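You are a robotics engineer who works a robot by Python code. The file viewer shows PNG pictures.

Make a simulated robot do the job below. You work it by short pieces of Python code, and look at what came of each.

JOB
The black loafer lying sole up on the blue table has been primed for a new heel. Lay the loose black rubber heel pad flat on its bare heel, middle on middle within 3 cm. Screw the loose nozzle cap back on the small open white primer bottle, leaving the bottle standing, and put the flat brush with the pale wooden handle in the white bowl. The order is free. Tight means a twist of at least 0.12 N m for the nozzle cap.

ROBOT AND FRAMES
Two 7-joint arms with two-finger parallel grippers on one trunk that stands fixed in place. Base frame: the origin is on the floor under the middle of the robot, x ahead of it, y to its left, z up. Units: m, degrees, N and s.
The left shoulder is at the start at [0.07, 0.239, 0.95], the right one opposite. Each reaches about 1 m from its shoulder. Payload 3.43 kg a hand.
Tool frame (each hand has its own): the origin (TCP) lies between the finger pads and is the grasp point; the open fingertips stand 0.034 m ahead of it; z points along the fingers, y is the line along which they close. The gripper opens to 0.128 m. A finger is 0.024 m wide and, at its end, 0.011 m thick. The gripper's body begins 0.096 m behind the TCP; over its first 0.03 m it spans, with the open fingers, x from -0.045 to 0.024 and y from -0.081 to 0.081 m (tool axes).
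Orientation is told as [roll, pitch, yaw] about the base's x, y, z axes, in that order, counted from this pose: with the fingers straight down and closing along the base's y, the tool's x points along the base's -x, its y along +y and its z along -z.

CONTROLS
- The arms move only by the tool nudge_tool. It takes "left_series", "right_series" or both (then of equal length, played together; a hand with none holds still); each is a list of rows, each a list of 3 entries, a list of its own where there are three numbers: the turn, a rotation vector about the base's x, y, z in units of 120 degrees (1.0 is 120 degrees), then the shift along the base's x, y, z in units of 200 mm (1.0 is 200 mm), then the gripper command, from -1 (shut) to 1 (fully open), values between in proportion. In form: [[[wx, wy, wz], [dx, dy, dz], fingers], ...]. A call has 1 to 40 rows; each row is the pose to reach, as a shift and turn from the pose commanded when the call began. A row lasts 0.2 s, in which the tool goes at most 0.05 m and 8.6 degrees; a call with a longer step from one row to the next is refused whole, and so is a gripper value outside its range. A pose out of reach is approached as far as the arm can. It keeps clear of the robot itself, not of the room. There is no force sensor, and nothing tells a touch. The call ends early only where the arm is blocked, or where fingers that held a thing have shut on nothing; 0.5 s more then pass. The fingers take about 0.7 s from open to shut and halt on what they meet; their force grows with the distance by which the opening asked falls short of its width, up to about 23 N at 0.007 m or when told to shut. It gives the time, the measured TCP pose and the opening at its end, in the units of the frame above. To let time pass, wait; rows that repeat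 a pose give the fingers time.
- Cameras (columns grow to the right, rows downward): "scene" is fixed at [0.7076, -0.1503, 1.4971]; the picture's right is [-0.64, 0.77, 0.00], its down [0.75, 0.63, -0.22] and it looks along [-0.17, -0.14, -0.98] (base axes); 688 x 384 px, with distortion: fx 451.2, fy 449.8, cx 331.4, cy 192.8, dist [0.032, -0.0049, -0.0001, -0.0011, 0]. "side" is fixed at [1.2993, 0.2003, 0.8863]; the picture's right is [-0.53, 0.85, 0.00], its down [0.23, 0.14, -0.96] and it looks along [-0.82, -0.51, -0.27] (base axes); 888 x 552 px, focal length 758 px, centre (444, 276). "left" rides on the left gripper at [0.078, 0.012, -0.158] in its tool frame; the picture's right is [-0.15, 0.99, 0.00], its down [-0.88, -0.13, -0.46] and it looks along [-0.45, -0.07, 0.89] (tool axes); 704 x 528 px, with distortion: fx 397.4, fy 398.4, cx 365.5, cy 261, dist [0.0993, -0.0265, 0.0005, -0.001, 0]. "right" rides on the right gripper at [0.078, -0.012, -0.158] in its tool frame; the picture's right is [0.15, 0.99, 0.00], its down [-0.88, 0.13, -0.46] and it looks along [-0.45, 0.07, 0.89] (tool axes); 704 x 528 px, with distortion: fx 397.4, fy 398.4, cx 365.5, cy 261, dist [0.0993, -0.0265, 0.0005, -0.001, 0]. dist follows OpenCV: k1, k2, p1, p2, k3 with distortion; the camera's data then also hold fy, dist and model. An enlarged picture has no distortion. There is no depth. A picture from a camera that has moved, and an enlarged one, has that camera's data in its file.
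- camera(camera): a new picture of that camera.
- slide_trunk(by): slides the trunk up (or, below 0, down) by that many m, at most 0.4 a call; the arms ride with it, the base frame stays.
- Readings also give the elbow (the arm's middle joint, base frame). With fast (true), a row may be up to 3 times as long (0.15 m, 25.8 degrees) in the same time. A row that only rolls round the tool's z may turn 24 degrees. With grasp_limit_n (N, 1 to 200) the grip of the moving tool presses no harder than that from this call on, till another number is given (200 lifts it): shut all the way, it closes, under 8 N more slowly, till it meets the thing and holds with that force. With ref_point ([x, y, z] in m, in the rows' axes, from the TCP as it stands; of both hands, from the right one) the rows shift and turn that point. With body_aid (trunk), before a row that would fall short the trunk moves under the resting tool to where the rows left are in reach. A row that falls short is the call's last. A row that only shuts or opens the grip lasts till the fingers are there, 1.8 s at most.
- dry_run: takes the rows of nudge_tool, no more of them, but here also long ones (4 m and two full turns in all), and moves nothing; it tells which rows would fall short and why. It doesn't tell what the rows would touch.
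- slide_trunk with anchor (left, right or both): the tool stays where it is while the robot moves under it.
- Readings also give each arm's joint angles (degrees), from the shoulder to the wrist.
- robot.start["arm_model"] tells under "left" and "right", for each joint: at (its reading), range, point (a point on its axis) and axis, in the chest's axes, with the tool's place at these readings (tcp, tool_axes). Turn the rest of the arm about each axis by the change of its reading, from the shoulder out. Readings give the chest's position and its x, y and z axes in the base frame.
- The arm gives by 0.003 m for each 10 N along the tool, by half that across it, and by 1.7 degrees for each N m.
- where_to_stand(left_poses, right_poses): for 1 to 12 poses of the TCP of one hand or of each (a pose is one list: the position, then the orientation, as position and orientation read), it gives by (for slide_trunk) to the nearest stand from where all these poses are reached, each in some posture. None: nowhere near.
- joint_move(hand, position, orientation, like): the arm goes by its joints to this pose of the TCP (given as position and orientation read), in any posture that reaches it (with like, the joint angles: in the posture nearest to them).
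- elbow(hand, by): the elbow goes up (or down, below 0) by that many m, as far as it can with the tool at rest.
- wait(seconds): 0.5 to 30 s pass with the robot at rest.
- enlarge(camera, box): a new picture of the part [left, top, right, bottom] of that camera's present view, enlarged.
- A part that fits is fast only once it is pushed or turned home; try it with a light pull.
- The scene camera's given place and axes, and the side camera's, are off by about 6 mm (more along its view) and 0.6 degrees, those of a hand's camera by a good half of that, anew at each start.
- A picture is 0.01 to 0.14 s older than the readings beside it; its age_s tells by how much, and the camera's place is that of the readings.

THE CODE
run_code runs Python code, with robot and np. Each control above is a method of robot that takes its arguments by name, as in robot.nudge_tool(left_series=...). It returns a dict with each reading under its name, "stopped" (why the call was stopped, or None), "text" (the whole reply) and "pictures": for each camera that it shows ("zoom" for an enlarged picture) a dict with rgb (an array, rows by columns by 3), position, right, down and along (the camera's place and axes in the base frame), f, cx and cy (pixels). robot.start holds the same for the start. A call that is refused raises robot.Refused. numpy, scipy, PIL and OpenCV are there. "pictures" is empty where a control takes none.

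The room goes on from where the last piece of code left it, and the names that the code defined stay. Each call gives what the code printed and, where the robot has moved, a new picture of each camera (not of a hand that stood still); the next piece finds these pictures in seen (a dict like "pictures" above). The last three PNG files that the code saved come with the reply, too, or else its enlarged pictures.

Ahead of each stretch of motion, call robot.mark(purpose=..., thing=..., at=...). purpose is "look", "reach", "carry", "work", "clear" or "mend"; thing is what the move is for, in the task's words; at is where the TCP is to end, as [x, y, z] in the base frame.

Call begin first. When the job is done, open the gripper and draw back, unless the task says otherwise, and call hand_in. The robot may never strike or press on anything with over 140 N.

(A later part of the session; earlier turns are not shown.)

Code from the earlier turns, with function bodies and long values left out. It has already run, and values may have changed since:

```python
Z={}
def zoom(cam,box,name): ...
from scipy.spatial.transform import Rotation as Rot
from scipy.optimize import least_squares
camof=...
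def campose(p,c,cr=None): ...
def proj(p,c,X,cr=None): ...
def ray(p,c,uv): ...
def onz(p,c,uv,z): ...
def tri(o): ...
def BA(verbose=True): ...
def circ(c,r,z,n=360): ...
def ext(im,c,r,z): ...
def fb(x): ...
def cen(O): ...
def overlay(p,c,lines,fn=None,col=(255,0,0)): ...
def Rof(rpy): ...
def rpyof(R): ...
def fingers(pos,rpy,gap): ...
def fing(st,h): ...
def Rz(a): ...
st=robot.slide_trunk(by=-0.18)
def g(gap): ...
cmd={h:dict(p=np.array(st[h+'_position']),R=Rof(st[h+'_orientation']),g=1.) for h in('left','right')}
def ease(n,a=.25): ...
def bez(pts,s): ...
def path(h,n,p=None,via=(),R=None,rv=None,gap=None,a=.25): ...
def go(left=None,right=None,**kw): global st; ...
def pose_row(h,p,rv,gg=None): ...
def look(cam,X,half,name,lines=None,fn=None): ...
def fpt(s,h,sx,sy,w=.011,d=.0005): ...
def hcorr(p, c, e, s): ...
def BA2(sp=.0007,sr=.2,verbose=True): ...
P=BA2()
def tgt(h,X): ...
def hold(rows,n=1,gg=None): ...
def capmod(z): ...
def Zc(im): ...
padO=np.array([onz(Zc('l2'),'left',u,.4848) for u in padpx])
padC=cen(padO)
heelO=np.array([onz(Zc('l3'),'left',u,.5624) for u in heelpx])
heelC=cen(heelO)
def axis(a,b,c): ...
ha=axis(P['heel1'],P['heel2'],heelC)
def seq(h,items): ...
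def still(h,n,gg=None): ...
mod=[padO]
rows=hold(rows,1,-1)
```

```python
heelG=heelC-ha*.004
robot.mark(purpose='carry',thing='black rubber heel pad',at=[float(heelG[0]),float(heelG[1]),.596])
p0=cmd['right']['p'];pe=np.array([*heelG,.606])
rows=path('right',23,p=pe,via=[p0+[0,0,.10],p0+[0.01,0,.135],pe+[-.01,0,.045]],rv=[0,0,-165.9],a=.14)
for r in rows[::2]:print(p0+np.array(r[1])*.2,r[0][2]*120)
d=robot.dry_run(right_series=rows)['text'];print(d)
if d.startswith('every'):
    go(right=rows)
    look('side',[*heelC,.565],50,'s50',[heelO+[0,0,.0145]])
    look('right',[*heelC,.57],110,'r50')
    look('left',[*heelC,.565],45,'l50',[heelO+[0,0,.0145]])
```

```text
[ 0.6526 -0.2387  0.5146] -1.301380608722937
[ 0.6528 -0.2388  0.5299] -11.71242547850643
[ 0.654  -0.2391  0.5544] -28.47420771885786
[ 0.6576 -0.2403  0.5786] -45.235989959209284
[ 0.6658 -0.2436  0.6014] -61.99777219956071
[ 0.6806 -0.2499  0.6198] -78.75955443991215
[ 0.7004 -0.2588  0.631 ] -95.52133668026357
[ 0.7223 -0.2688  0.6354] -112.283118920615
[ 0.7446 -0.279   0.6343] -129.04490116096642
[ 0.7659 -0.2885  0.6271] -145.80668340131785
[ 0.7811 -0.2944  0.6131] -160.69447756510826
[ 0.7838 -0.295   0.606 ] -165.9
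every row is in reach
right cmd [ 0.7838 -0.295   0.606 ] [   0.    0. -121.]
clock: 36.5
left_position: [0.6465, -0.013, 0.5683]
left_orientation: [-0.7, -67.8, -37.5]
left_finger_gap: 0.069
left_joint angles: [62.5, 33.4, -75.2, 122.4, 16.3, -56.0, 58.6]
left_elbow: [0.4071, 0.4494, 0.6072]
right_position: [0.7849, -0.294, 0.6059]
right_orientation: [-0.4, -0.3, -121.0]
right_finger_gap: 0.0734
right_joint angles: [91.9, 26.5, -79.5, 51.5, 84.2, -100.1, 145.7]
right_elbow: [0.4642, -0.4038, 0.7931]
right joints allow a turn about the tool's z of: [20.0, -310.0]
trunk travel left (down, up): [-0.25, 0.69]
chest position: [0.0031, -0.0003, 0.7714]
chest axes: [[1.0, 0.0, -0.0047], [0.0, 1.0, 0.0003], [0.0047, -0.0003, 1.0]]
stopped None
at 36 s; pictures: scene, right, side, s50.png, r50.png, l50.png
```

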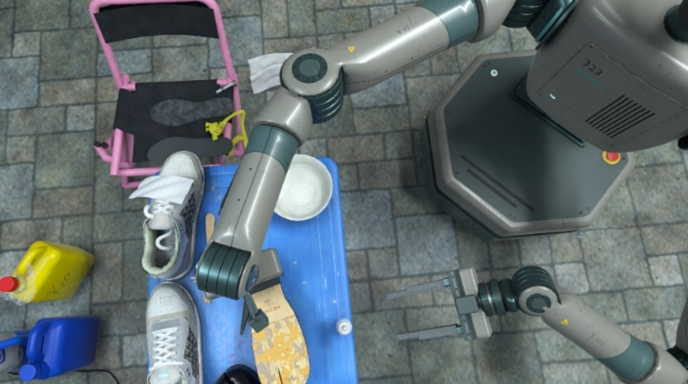

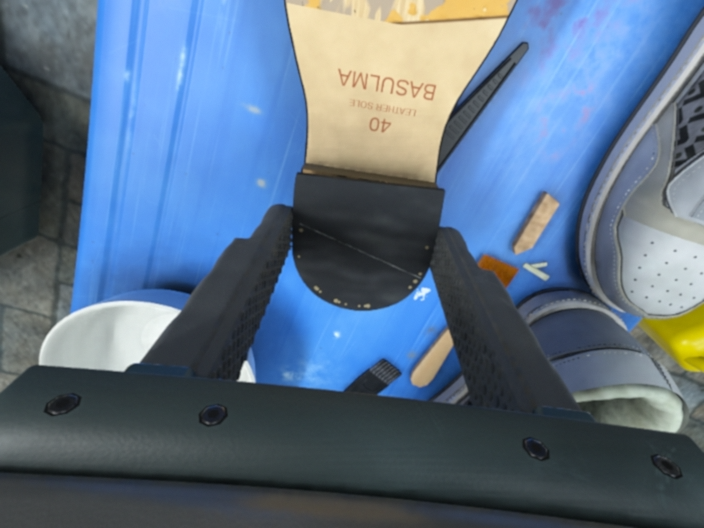

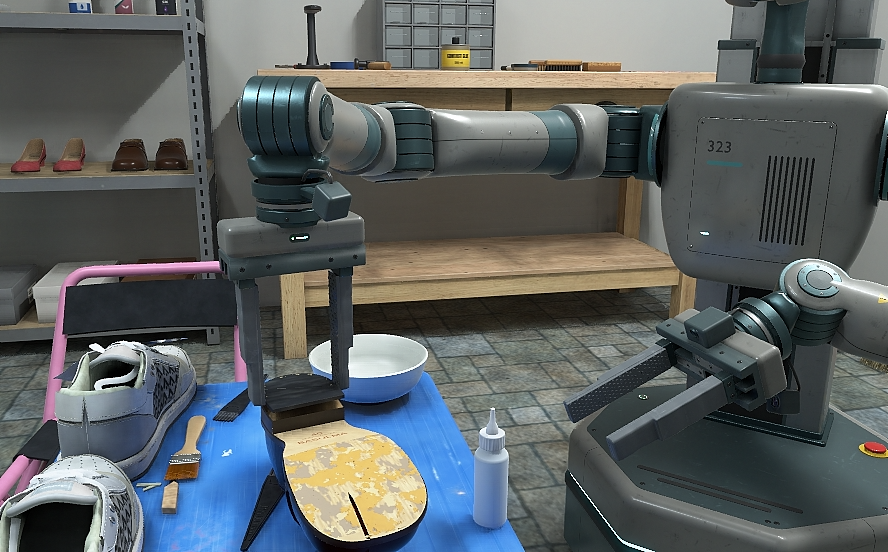

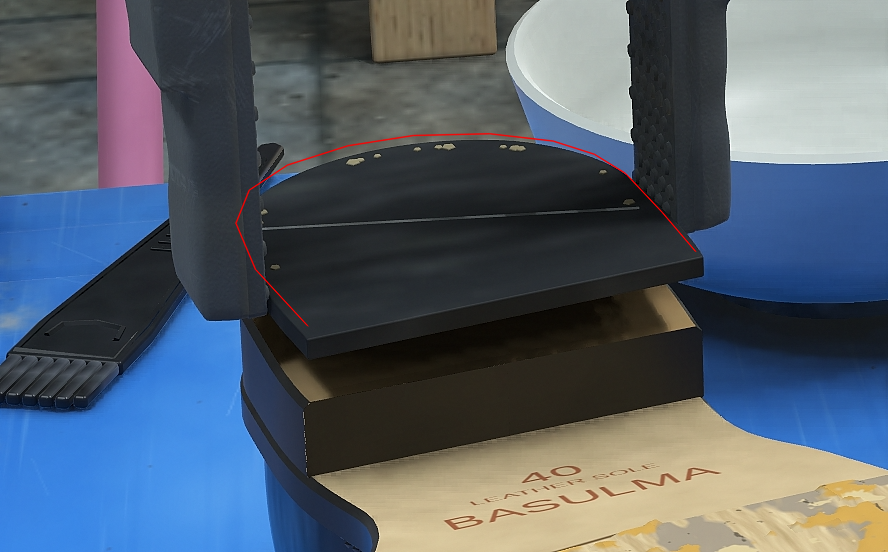

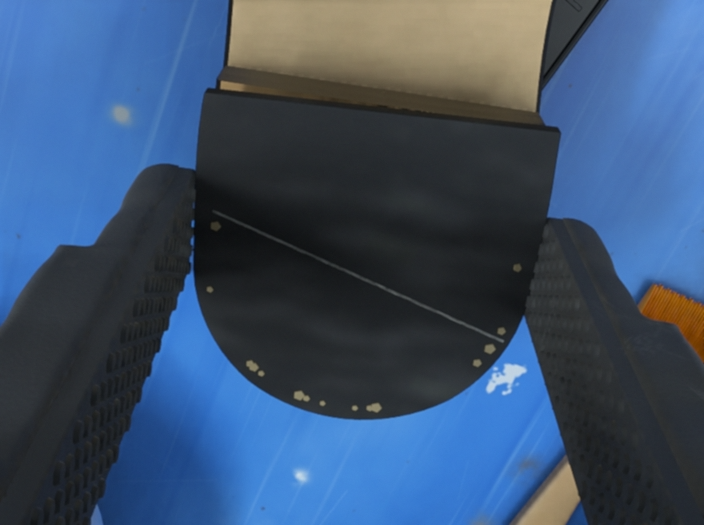

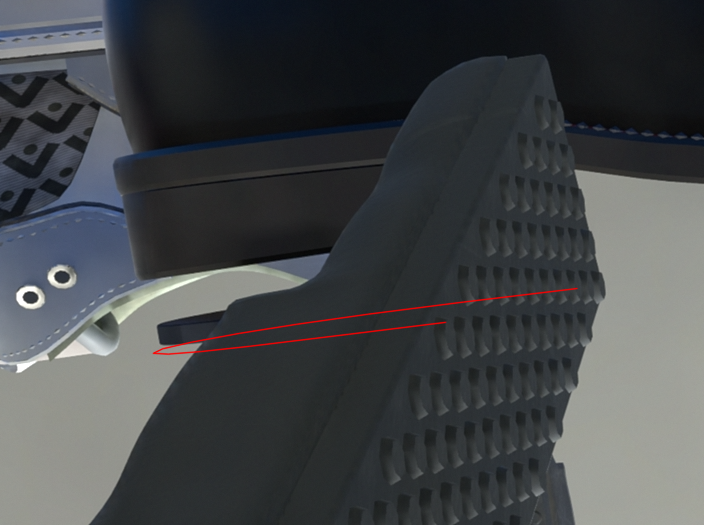

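```python
rows=path('right',3,p=cmd['right']['p']+[-.0008,-.0008,-.0088]);rows=hold(rows,1)
go(right=rows)
robot.mark(purpose='clear',thing='black rubber heel pad',at=[float(heelG[0]),float(heelG[1]),.63])
go(right=still('right',1,g(.09)))
look('side',[*heelC,.565],50,'s51')
zoom('side',[20,320,260,490],'s52');camof['s52']='side'
overlay(Z['s52'],'side',[],'a.png')
zoom('scene',[110,140,250,290],'c52');camof['c52']='scene'
overlay(Z['c52'],'scene',[],'b.png')
```

```text
right cmd [ 0.783  -0.2958  0.5972] [   0.    0. -121.]
clock: 37.4
left_position: [0.6465, -0.013, 0.5682]
left_orientation: [-0.7, -67.8, -37.5]
left_finger_gap: 0.069
left_joint angles: [62.5, 33.4, -75.2, 122.4, 16.4, -56.0, 58.6]
left_elbow: [0.4071, 0.4494, 0.6072]
right_position: [0.7836, -0.2946, 0.5984]
right_orientation: [-0.3, -0.2, -121.1]
right_finger_gap: 0.0734
right_joint angles: [91.2, 27.0, -79.4, 52.3, 84.0, -99.6, 146.1]
right_elbow: [0.4636, -0.4038, 0.7859]
right joints allow a turn about the tool's z of: [20.0, -310.0]
trunk travel left (down, up): [-0.25, 0.69]
chest position: [0.0031, -0.0003, 0.7714]
chest axes: [[1.0, 0.0, -0.0048], [0.0, 1.0, 0.0003], [0.0048, -0.0003, 1.0]]
stopped None
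right cmd [ 0.783  -0.2958  0.5972] [   0.    0. -121.]
clock: 37.9
left_position: [0.6465, -0.013, 0.5683]
left_orientation: [-0.7, -67.8, -37.5]
left_finger_gap: 0.069
left_joint angles: [62.5, 33.4, -75.2, 122.4, 16.3, -56.0, 58.6]
left_elbow: [0.4071, 0.4494, 0.6072]
right_position: [0.7832, -0.2946, 0.5982]
right_orientation: [-0.4, -0.2, -121.2]
right_finger_gap: 0.0892
right_joint angles: [91.2, 27.0, -79.4, 52.4, 84.0, -99.6, 146.2]
right_elbow: [0.4664, -0.4088, 0.7875]
right joints allow a turn about the tool's z of: [20.0, -310.0]
trunk travel left (down, up): [-0.25, 0.69]
chest position: [0.003, -0.0003, 0.7714]
chest axes: [[1.0, 0.0, -0.0047], [0.0, 1.0, 0.0003], [0.0047, -0.0003, 1.0]]
stopped None
s52 (552, 888, 3) {'position': array([1.2993, 0.2003, 0.8863]), 'right': array([-0.5317,  0.8469,  0.    ]), 'down': array([ 0.2276,  0.1429, -0.9632]), 'along': array([-0.8157, -0.5122, -0.2688]), 'f': 2462.3, 'cx': 1431.1, 'cy': -142.9, 'age_s': 0.109}
c52 (382, 688, 3) {'position': array([ 0.7076, -0.1503,  1.4971]), 'right': array([-0.6416,  0.7671,  0.    ]), 'down': array([ 0.7487,  0.6262, -0.2177]), 'along': array([-0.167 , -0.1397, -0.976 ]), 'f': 1149.4, 'cx': 726.7, 'cy': 134.5, 'age_s': 0.113}
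at 38 s; pictures: scene, right, side, s51.png, a.png, b.png
```

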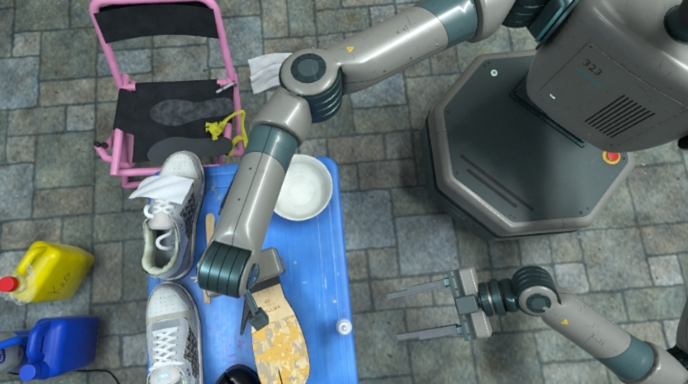

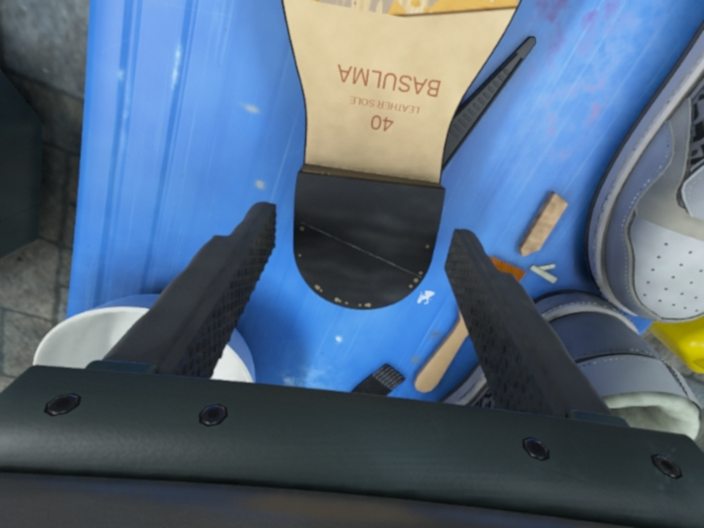

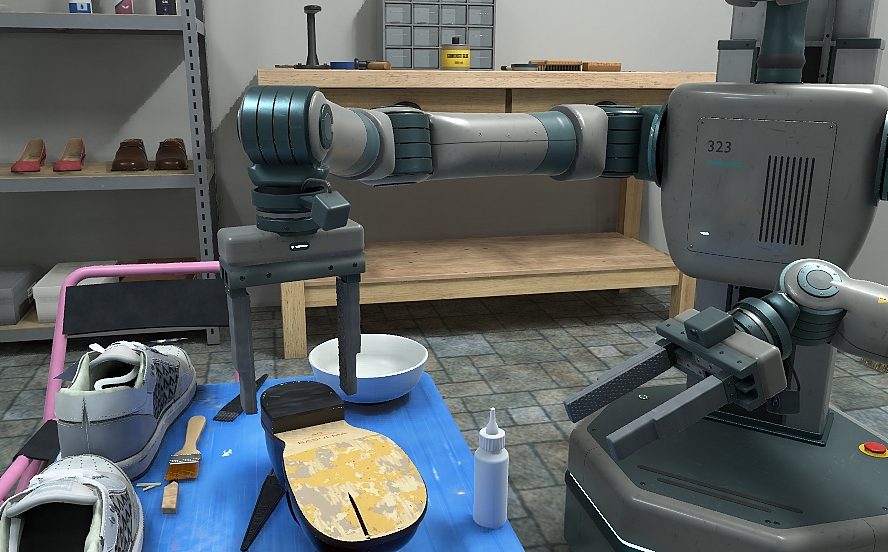

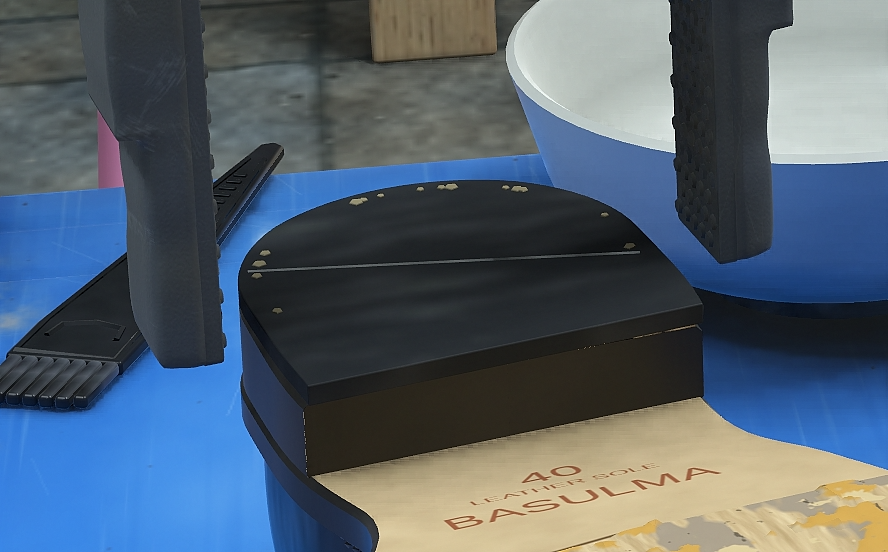

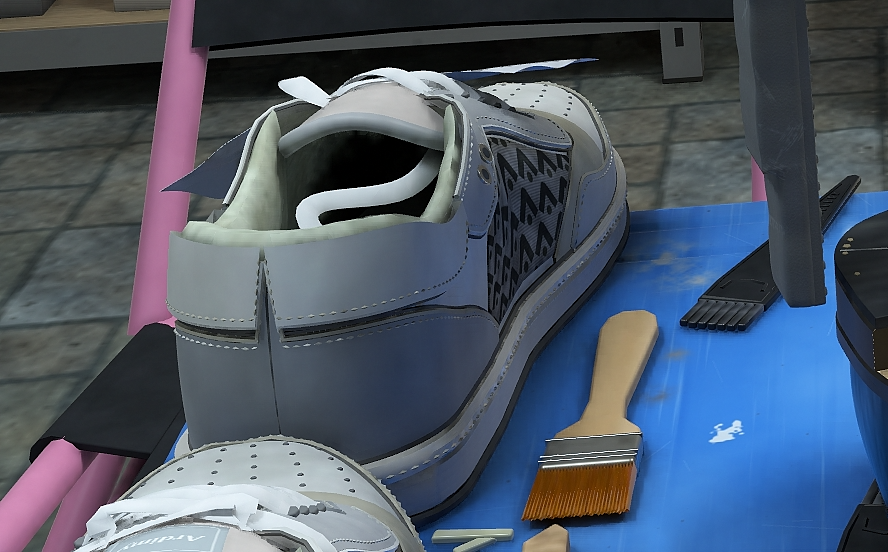

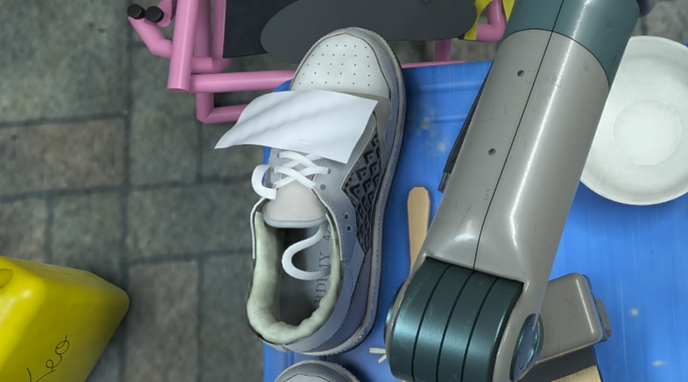

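```python
H0=P['hend'];B1=(P['br1']+P['br2'])/2
ba=(B1-H0);ba[2]=0;BL=np.linalg.norm(ba);ba/=BL;bn=np.array([ba[1],-ba[0],0]);byaw=np.degrees(np.arctan2(ba[1],ba[0]));print(BL,byaw)
def bc(X): return np.array([(X-H0)@ba,(X-H0)@bn,X[2]])
for n,o in dict(tis1={'s52':(598,59),'c52':(378,100)},tis2={'s52':(450,73),'c52':(347,164)},tis3={'s52':(162,191),'c52':(214,149)},eye={'s52':(485,153),'c52':(337,215)},tongue={'s52':(360,115),'c52':(292,224)},heeltop={'s52':(262,245),'c52':(282,344)},collar={'s52':(462,105),'c52':(327,220)},lace={'s52':(390,75),'c52':(292,178)}).items():
    X=tri(o);print(n,bc(X),[proj(Z[i],camof[i],X)-o[i] for i in o])
for u in[(628,235),(590,295),(540,352),(515,410),(480,480)]:print('sole',bc(onz(Z['s52'],'side',u,.481)))
for u in[(598,330),(658,328),(592,385),(632,400),(590,403),(626,415),(645,365)]:print('handle',bc(onz(Z['s52'],'side',u,.485)))
th=15
RB=Rof([0,th,byaw-180]);print(RB[:,2])
tip=H0+ba*.058;tip[2]=.4805+.012*np.sin(np.radians(th))
brG=tip-RB[:,2]*.034;print(brG)
def body(pos,R):
    L=[]
    for z in(-.096,-.126):L.append(np.array([[.024,-.07,z],[.024,.07,z],[-.024,.07,z],[-.024,-.07,z],[.024,-.07,z]])@R.T+pos)
    return L
print([bc(x) for x in body(brG,RB)[0]])
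overlay(seen['side'],'side',fingers(brG,rpyof(RB),.03)+body(brG,RB),'a.png')
```

```text
0.14038823875386117 42.48005417665797
tis1 [-0.061   0.0147  0.5629] [array([-0.6165, -0.1174]), array([ 0.2804, -0.007 ])]
tis2 [-0.0036  0.0451  0.578 ] [array([30.5568,  5.6257]), array([-13.141,   1.067])]
tis3 [-0.032   0.1641  0.532 ] [array([-3.2297, -0.7098]), array([ 1.3606, -0.1396])]
eye [0.0358 0.0414 0.5664] [array([-11.2922,  -2.2474]), array([ 4.7239, -0.3139])]
tongue [0.0446 0.0743 0.5849] [array([-1.625 , -0.3463]), array([ 0.6767, -0.0666])]
heeltop [0.1392 0.0806 0.5808] [array([0.1548, 0.0307]), array([-0.0578,  0.0085])]
collar [0.0428 0.0441 0.5862] [array([-6.548 , -1.3507]), array([ 2.7587, -0.2117])]
lace [0.0071 0.0741 0.5854] [array([-5.7623, -1.2683]), array([ 2.4959, -0.1996])]
sole [-0.0833  0.0125  0.481 ]
sole [-0.0294  0.0195  0.481 ]
sole [0.0159 0.0303 0.481 ]
sole [0.0592 0.0316 0.481 ]
sole [0.1059 0.0346 0.481 ]
handle [0.0098 0.011  0.485 ]
handle [ 0.0116 -0.0099  0.485 ]
handle [0.0529 0.0072 0.485 ]
handle [ 0.0663 -0.0076  0.485 ]
handle [0.0661 0.006  0.485 ]
handle [ 0.0768 -0.007   0.485 ]
handle [ 0.0406 -0.0088  0.485 ]
[ 0.1909  0.1748 -0.9659]
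[ 0.7925 -0.4504  0.5164]
[array([ 0.0475, -0.07  ,  0.6154]), array([0.0475, 0.07  , 0.6154]), array([0.0012, 0.07  , 0.603 ]), array([ 0.0012, -0.07  ,  0.603 ]), array([ 0.0475, -0.07  ,  0.6154])]
at 38 s; pictures: a.png
```

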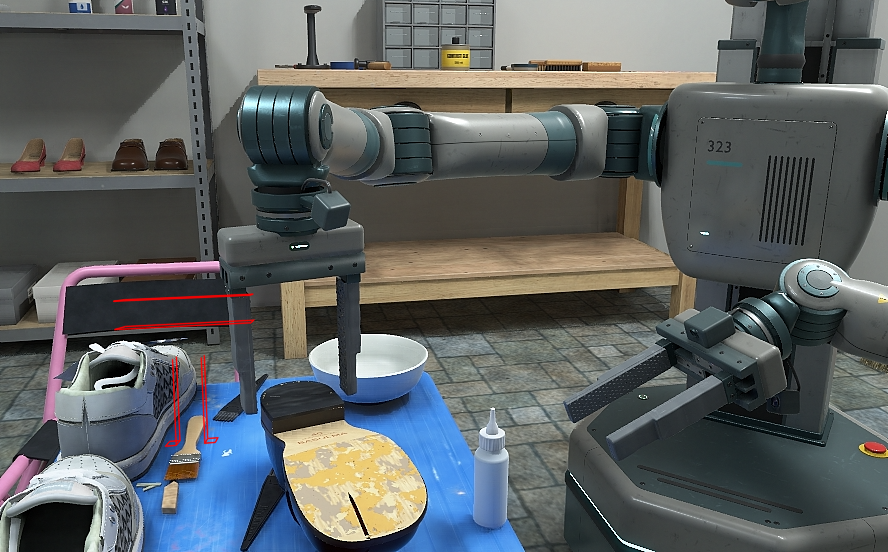

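```python
tip=H0+ba*.063-bn*.002;tip[2]=.4802+.012*np.sin(np.radians(th))
brG=tip-RB[:,2]*.034
robot.mark(purpose='reach',thing='flat brush with the pale wooden handle',at=[float(v) for v in brG])
p0=cmd['right']['p'];pe=brG+[0,0,.035]-bn*.002
rows=path('right',14,p=pe,via=[p0+[0,0,.06],pe+[0,0,.12]-bn*.02,pe+[0,0,.07]-bn*.004],R=RB,gap=.03)
for i,r in enumerate(rows):
    r[2]=g(float(np.interp(i,[2,7],[.09,.03])));print(bc(p0+np.array(r[1])*.2),(r[2]+1)*.064)
rvB=np.array(rows[-1][0])*120
d=robot.dry_run(right_series=rows+[pose_row('right',brG,rvB),pose_row('right',brG+[0,0,.1],rvB)])['text'];print(d)
if d.startswith('every'):
    go(right=rows)
    mod=fingers(brG,rpyof(RB),.03)
    look('side',brG+[0,0,.03],95,'s60',mod)
    look('right',tip,130,'r60',mod)
    look('left',tip,46,'l60')
```

```text
[ 0.1465 -0.1204  0.6004] 0.09
[ 0.1451 -0.1188  0.6096] 0.09
[ 0.1392 -0.1127  0.6229] 0.09
[ 0.1271 -0.0995  0.6359] 0.078
[ 0.1131 -0.084   0.6434] 0.066
[ 0.0986 -0.0674  0.646 ] 0.05399999999999999
[ 0.0844 -0.0505  0.6436] 0.041999999999999996
[ 0.0717 -0.0344  0.6353] 0.03
[ 0.0621 -0.021   0.6205] 0.03
[ 0.0567 -0.0119  0.6011] 0.03
[ 0.0546 -0.0068  0.5796] 0.03
[ 0.0542 -0.0049  0.5638] 0.03
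[ 0.0542 -0.0042  0.5543] 0.03
[ 0.0542 -0.004   0.5511] 0.03
every row is in reach
right cmd [ 0.7935 -0.4441  0.5511] [   0.       15.     -137.5199]
clock: 41.3
left_position: [0.6465, -0.0133, 0.5683]
left_orientation: [-0.4, -67.7, -37.6]
left_finger_gap: 0.069
left_joint angles: [62.4, 33.3, -75.2, 122.4, 16.3, -55.9, 58.6]
left_elbow: [0.4071, 0.4494, 0.6072]
right_position: [0.7949, -0.4442, 0.5526]
right_orientation: [-0.3, 14.7, -137.7]
right_finger_gap: 0.0311
right_joint angles: [84.5, 41.3, -73.6, 50.4, 87.1, -84.9, 145.6]
right_elbow: [0.4128, -0.5003, 0.7514]
right joints allow a turn about the tool's z of: [20.0, -310.0]
trunk travel left (down, up): [-0.25, 0.69]
chest position: [0.0034, 0.0001, 0.7733]
chest axes: [[1.0, 0.0, -0.0045], [0.0, 1.0, 0.0008], [0.0045, -0.0008, 1.0]]
stopped None
at 41 s; pictures: scene, right, side, s60.png, r60.png, l60.png
```

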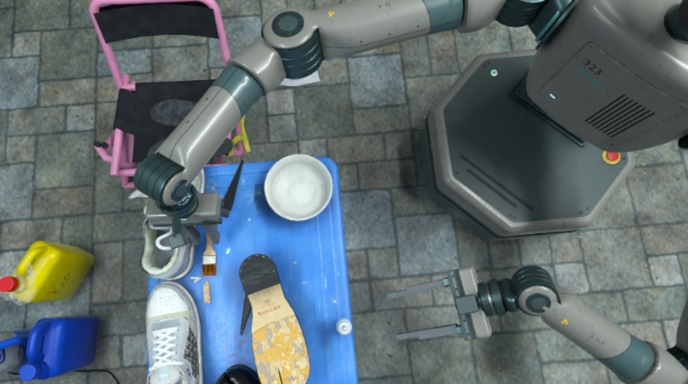

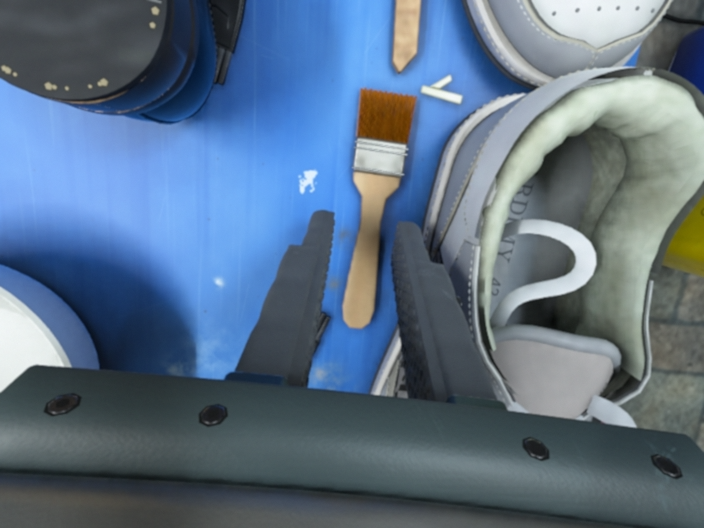

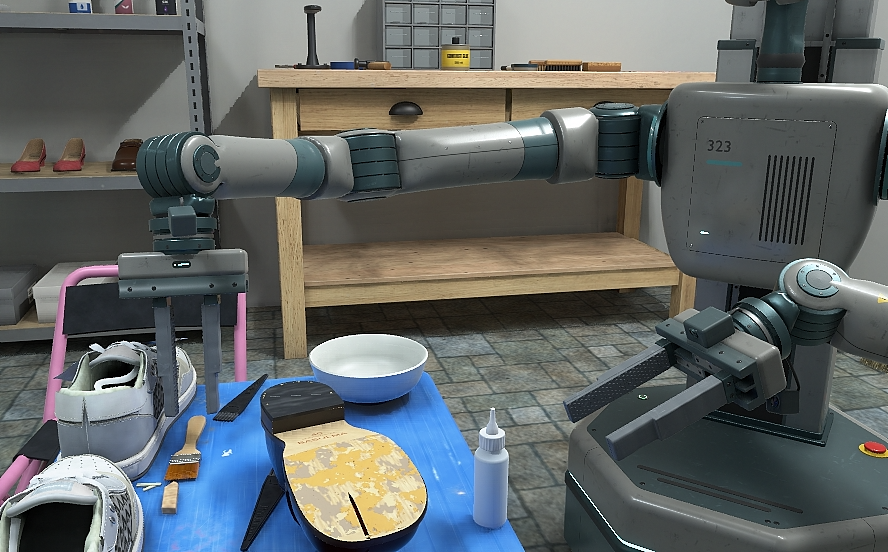

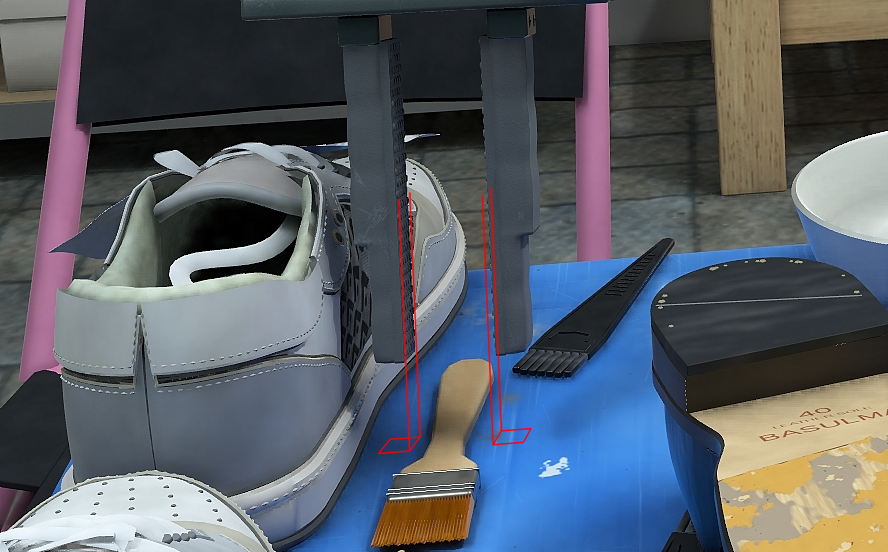

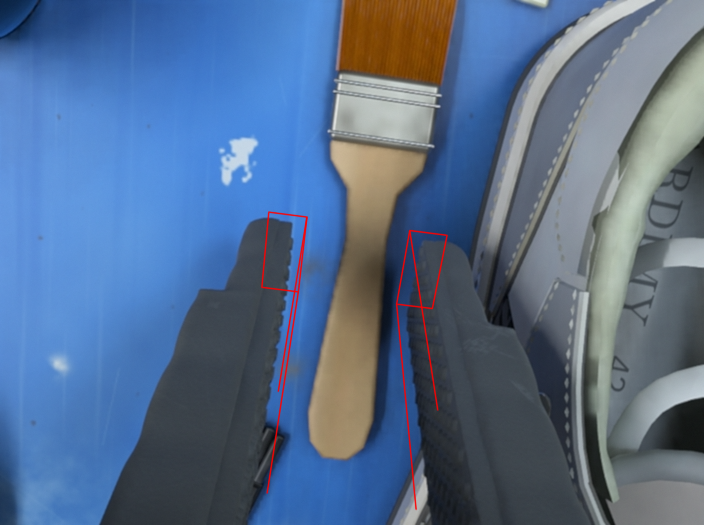

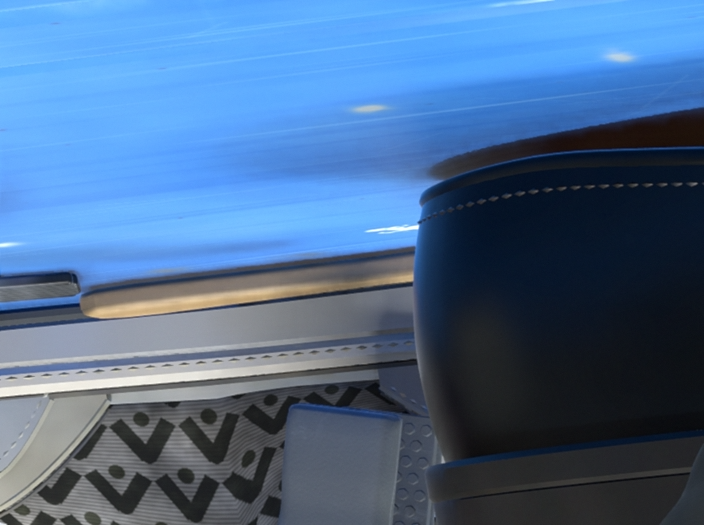

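```python
def onn(im,uv,n):
    t,d=ray(Z[im],camof[im],uv);return t+d*((n-(t-H0)@bn)/(d@bn))
fz=onn('l60',(290,404),-.0295);hb=onn('l60',(290,268),-.006);ht=onn('l60',(290,299),.005)
print(bc(fz),bc(hb),bc(ht),fpt(st,'right',-1,-1))
dz=float(np.clip(fz[2]-hb[2]-.0005,.034,.0375));print(dz)
rows=path('right',5,p=cmd['right']['p']+[0,0,-dz]+bn*.002,gap=.026);rows=hold(hold(rows,1),1,-1)
go(right=rows,grasp_limit_n=18)
look('side',brG+[0,0,.03],95,'s61')
look('right',tip,130,'r61')
look('left',tip,46,'l61')
```

```text
[ 0.0518 -0.0295  0.5164] [ 0.0501 -0.006   0.4821] [0.0457 0.005  0.4883] [ 0.7825 -0.4336  0.517 ]
0.034
right cmd [ 0.7949 -0.4456  0.5171] [   0.       15.     -137.5199]
clock: 43.7
left_position: [0.6465, -0.0133, 0.5682]
left_orientation: [-0.5, -67.7, -37.6]
left_finger_gap: 0.069
left_joint angles: [62.4, 33.3, -75.2, 122.4, 16.3, -55.9, 58.6]
left_elbow: [0.4039, 0.4483, 0.6056]
right_position: [0.7955, -0.4448, 0.5167]
right_orientation: [-0.4, 14.7, -137.7]
right_finger_gap: 0.0132
right_joint angles: [81.4, 40.9, -73.0, 49.6, 86.5, -82.4, 144.7]
right_elbow: [0.4101, -0.4971, 0.732]
right joints allow a turn about the tool's z of: [20.0, -310.0]
trunk travel left (down, up): [-0.25, 0.69]
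chest position: [0.0034, 0.0001, 0.7732]
chest axes: [[1.0, 0.0, -0.0046], [0.0, 1.0, 0.0009], [0.0046, -0.0009, 1.0]]
stopped None
at 44 s; pictures: scene, right, side, s61.png, r61.png, l61.png
```

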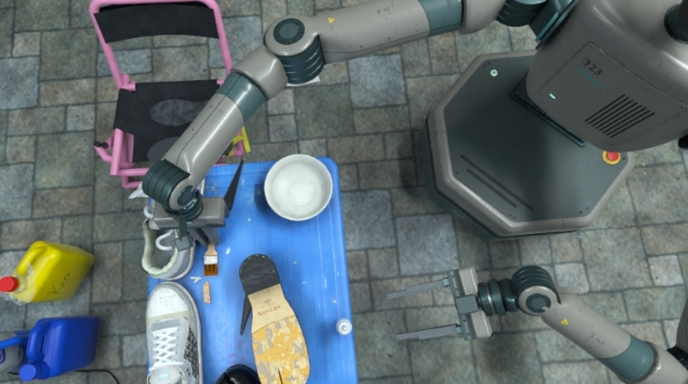

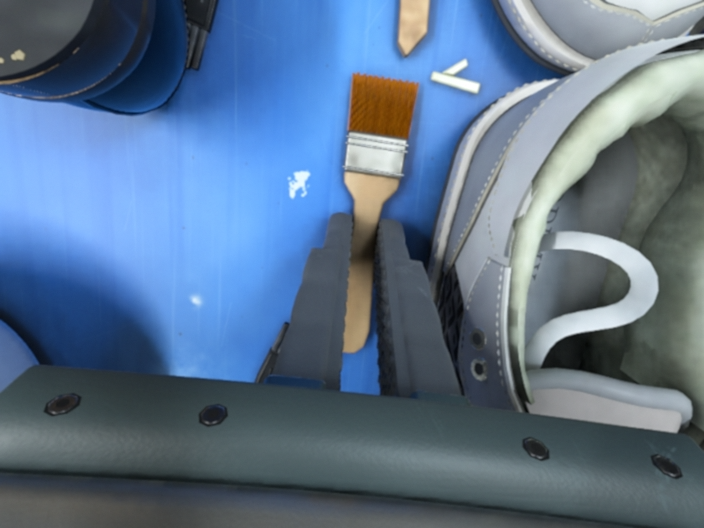

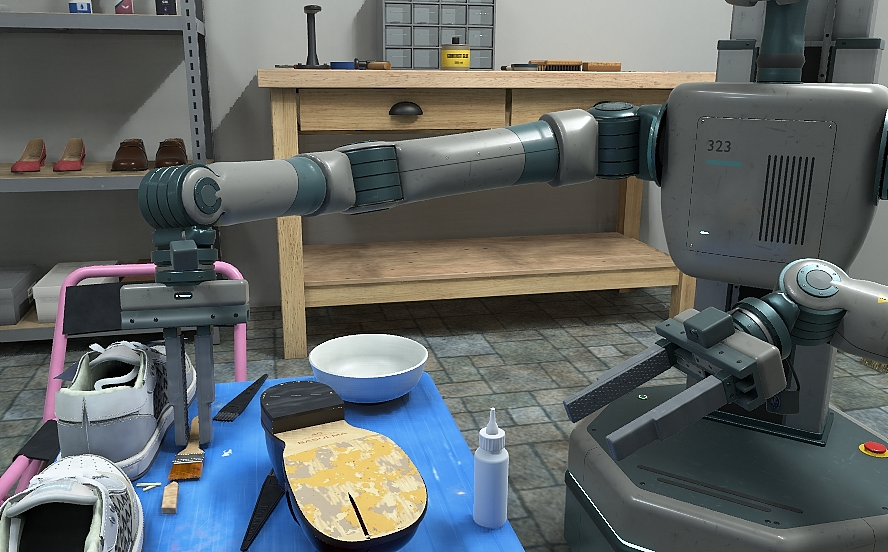

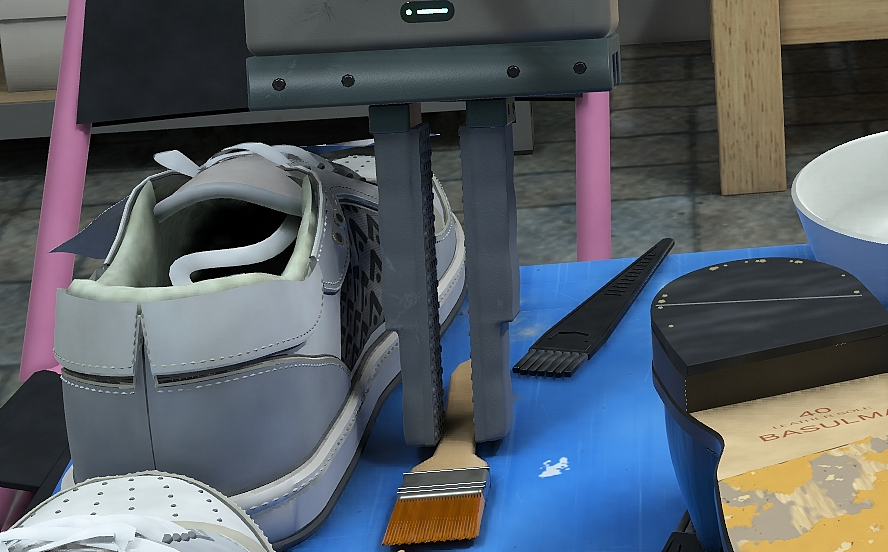

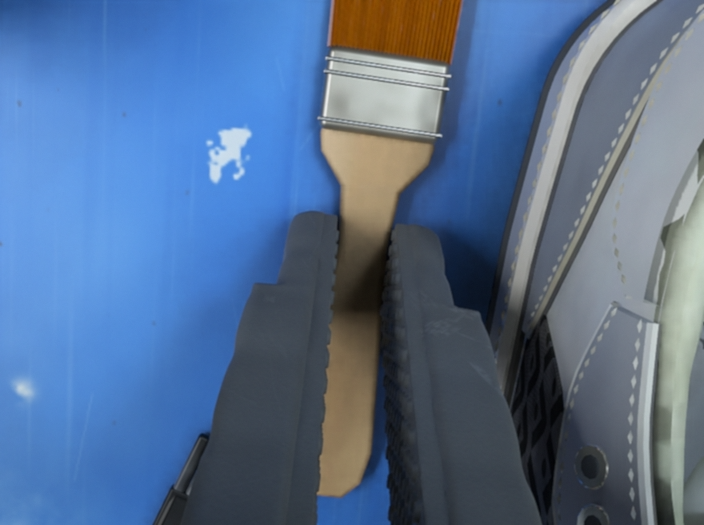

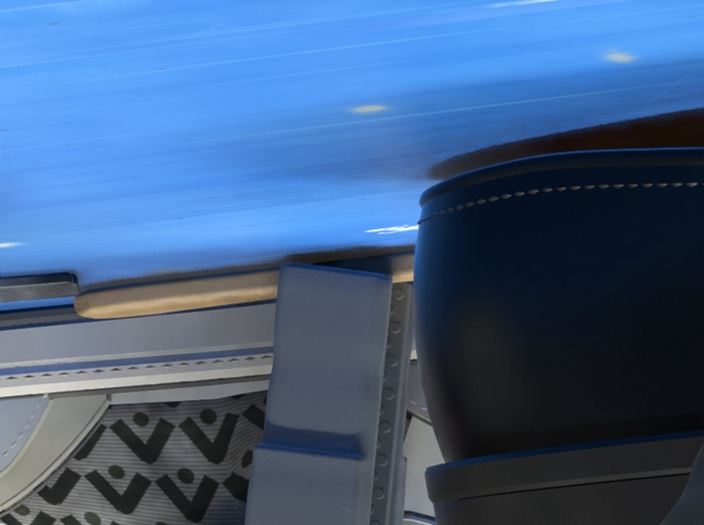

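```python
ST61=st
def fb(x):
    def e(im):
        u=proj(Zc(im),camof[im],circ(x[:2],x[3],x[2]));return np.array([u[:,0].min(),u[:,0].max(),u[:,1].min(),u[:,1].max()])
    return np.r_[e('sc3')-[400,563,34,192],e('si3')-[182,621,51,212],e('r1')-[165,480,31,305]]
s=least_squares(fb,[.57,-.35,.53,.07]);bowl=s.x;print('bowl',bowl,s.fun)
sil=[(615,145),(603,190),(588,228),(560,257),(520,282),(470,298),(410,305),(350,302),(300,293),(190,160),(203,205),(220,240)]
for z in np.arange(.486,.536,.005):
    print(round(z,3),min(np.linalg.norm(onz(Z['si3'],'side',u,z)[:2]-bowl[:2]) for u in sil))
print('bottom',tri({'sc3':(487,124),'r1':(315,130)}))
Rg=Rof(st['right_orientation']);pg=np.array(st['right_position'])
# brush outline in tool frame
brs=np.array([H0+ba*a+bn*(n-.002)+[0,0,.485-H0[2]] for a,n in[(0,-.004),(.01,-.0095),(.04,-.008),(.07,-.006),(.095,-.015),(.1404,-.016),(.1404,.016),(.095,.015),(.07,.006),(.04,.008),(.01,.0095),(0,.004),(0,-.004)]])
brT=(brs-pg)@Rg
overlay(Z['s61'],'side',[brs],'a.png')
look('scene',[*bowl[:2],.52],42,'c61')
look('left',[*bowl[:2],.52],70,'l62')
```

```text
bowl [ 0.587  -0.3599  0.5359  0.0748] [ 0.4454  0.1191 -0.4041  0.0606 -0.2712  0.6653  0.7017 -0.5329 -0.3094 -0.3552  0.5791 -0.1627]
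0.486 0.036807022244861404
0.491 0.04744286846936188
0.496 0.05753685432510483
0.501 0.06260375277957034
0.506 0.06611240091880108
0.511 0.06844777046914988
0.516 0.06909790896115292
0.521 0.07179618579897507
0.526 0.07253245683334637
0.531 0.072748319005363
0.536 0.07482550181369235
bottom [ 0.5864 -0.3583  0.4852]
at 44 s; pictures: a.png, c61.png, l62.png
```

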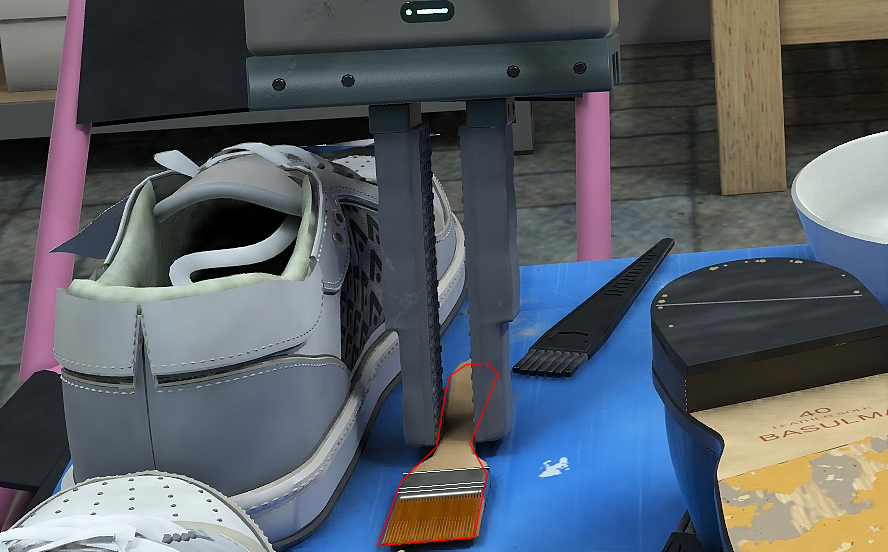

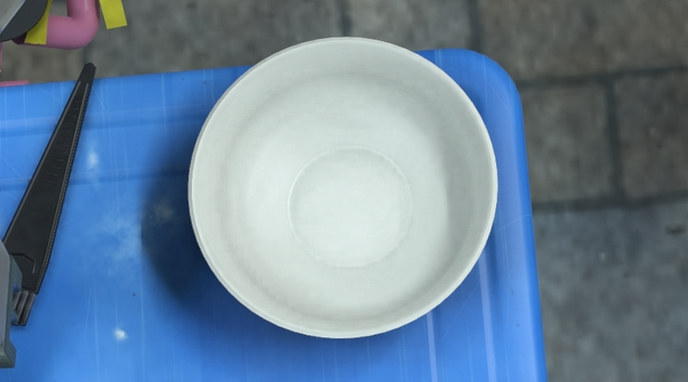

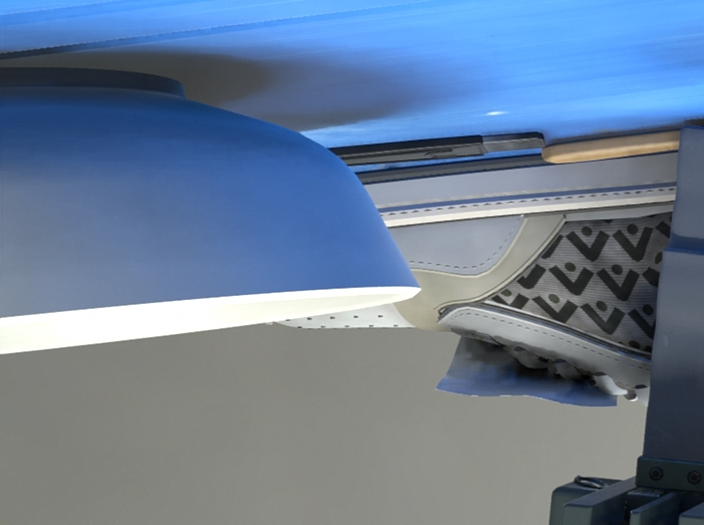

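```python
Rt=Rof([0,-2.3,-112])
Rrel=Rt@cmd['right']['R'].T
bw=brT@(Rrel@Rg).T
bend=(bw[5]+bw[6])/2;hend=(bw[0]+bw[11])/2;dr=(bend-hend);print('tilt',np.degrees(np.arcsin(dr[2]/np.linalg.norm(dr))));dr[2]=0;dr/=np.linalg.norm(dr)
Tb=np.array([*bowl[:2],.5015])+dr*.052-bend;print(Tb)
robot.mark(purpose='carry',thing='flat brush with the pale wooden handle',at=[float(v) for v in Tb])
p0=cmd['right']['p'];pe=tgt('right',Tb)+[0,0,.012]
rows=path('right',17,p=pe,via=[p0+[0,0,.12]-bn*.005,p0+[-.05,0,.17],pe+[0.01,-.005,.12]],R=Rt)
ok=True
for r in rows:
    p=p0+np.array(r[1])*.2;b=brT@(Rot.from_rotvec(np.array(r[0])*120,degrees=True).as_matrix()@Rg).T+p
    dh=np.maximum(np.linalg.norm(b[:,:2]-heelC,axis=1)-.042,0);dzz=np.maximum(b[:,2]-.57,0);c=np.hypot(dh,dzz).min();ok&=c>.015
    print(p,'heel',round(c,3),'handle',bc(b[11]),'low',b[:,2].min().round(3),np.linalg.norm(b[5,:2]-bowl[:2]).round(3))
d=robot.dry_run(right_series=rows+[pose_row('right',Tb,np.array(rows[-1][0])*120),pose_row('right',Tb+[0,0,.1],np.array(rows[-1][0])*120)])['text'];print(d,ok)
if ok and d.startswith('every'):
    go(right=rows)
    bnow=brT@Rof(st['right_orientation']).T+st['right_position']
    look('side',[*bowl[:2],.53],55,'s62',[bnow])
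    look('right',[*bowl[:2],.52],170,'r62',[bnow,circ(bowl,.0748,.5359)])
    look('left',[*bowl[:2],.54],70,'l63',[bnow])
```

```text
tilt -17.299999999999997
[ 0.5794 -0.3783  0.5571]
[ 0.7948 -0.4455  0.5205] heel 0.059 handle [-0.0011  0.0022  0.489 ] low 0.489 0.26
[ 0.7943 -0.4452  0.5306] heel 0.058 handle [-0.0014  0.0024  0.4996] low 0.498 0.258
[ 0.7927 -0.4447  0.5475] heel 0.055 handle [-0.0026  0.0023  0.5172] low 0.514 0.255
[ 0.7887 -0.4439  0.5707] heel 0.05 handle [-0.0054  0.0007  0.5415] low 0.535 0.249
[ 0.7797 -0.4423  0.5979] heel 0.041 handle [-0.0112 -0.0045  0.5701] low 0.56 0.237
[ 0.7651 -0.4394  0.6224] heel 0.033 handle [-0.0203 -0.0144  0.5959] low 0.583 0.219
[ 0.7445 -0.4345  0.6417] heel 0.037 handle [-0.0323 -0.0298  0.6166] low 0.6 0.195
[ 0.7197 -0.4279  0.6544] heel 0.046 handle [-0.0461 -0.0493  0.6307] low 0.611 0.167
[ 0.6929 -0.4199  0.6603] heel 0.055 handle [-0.0605 -0.0713  0.638 ] low 0.615 0.138
[ 0.6656 -0.4111  0.6597] heel 0.059 handle [-0.0745 -0.0941  0.6388] low 0.612 0.109
[ 0.6392 -0.4021  0.6527] heel 0.068 handle [-0.0876 -0.1164  0.6333] low 0.604 0.083
[ 0.6154 -0.3935  0.6394] heel 0.082 handle [-0.0989 -0.1368  0.6214] low 0.589 0.064
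[ 0.5962 -0.3862  0.6195] heel 0.099 handle [-0.1077 -0.1532  0.603 ] low 0.567 0.055
[ 0.5853 -0.3819  0.599 ] heel 0.111 handle [-0.1123 -0.1621  0.5836] low 0.545 0.053
[ 0.5807 -0.3799  0.5829] heel 0.117 handle [-0.114  -0.1655  0.5684] low 0.528 0.053
[ 0.5791 -0.3792  0.5729] heel 0.12 handle [-0.1145 -0.1663  0.5589] low 0.517 0.054
[ 0.5788 -0.3791  0.5696] heel 0.12 handle [-0.1145 -0.1664  0.5557] low 0.514 0.054
every row is in reach True
right cmd [ 0.5788 -0.3791  0.5696] [  -0.    -2.3 -112. ]
clock: 47.6
left_position: [0.6464, -0.0134, 0.5683]
left_orientation: [-0.5, -67.7, -37.6]
left_finger_gap: 0.069
left_joint angles: [62.5, 33.3, -75.2, 122.3, 16.3, -55.9, 58.6]
left_elbow: [0.4045, 0.449, 0.6061]
right_position: [0.58, -0.3777, 0.5685]
right_orientation: [-0.5, -2.4, -112.0]
right_finger_gap: 0.0132
right_joint angles: [86.0, 57.7, -78.9, 103.5, 89.2, -100.4, 157.5]
right_elbow: [0.324, -0.5835, 0.759]
right joints allow a turn about the tool's z of: [10.0, -330.0]
trunk travel left (down, up): [-0.25, 0.69]
chest position: [0.003, 0.0001, 0.7729]
chest axes: [[1.0, 0.0, -0.004], [0.0, 1.0, 0.0009], [0.004, -0.0009, 1.0]]
stopped None
at 48 s; pictures: scene, right, side, s62.png, r62.png, l63.png
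```

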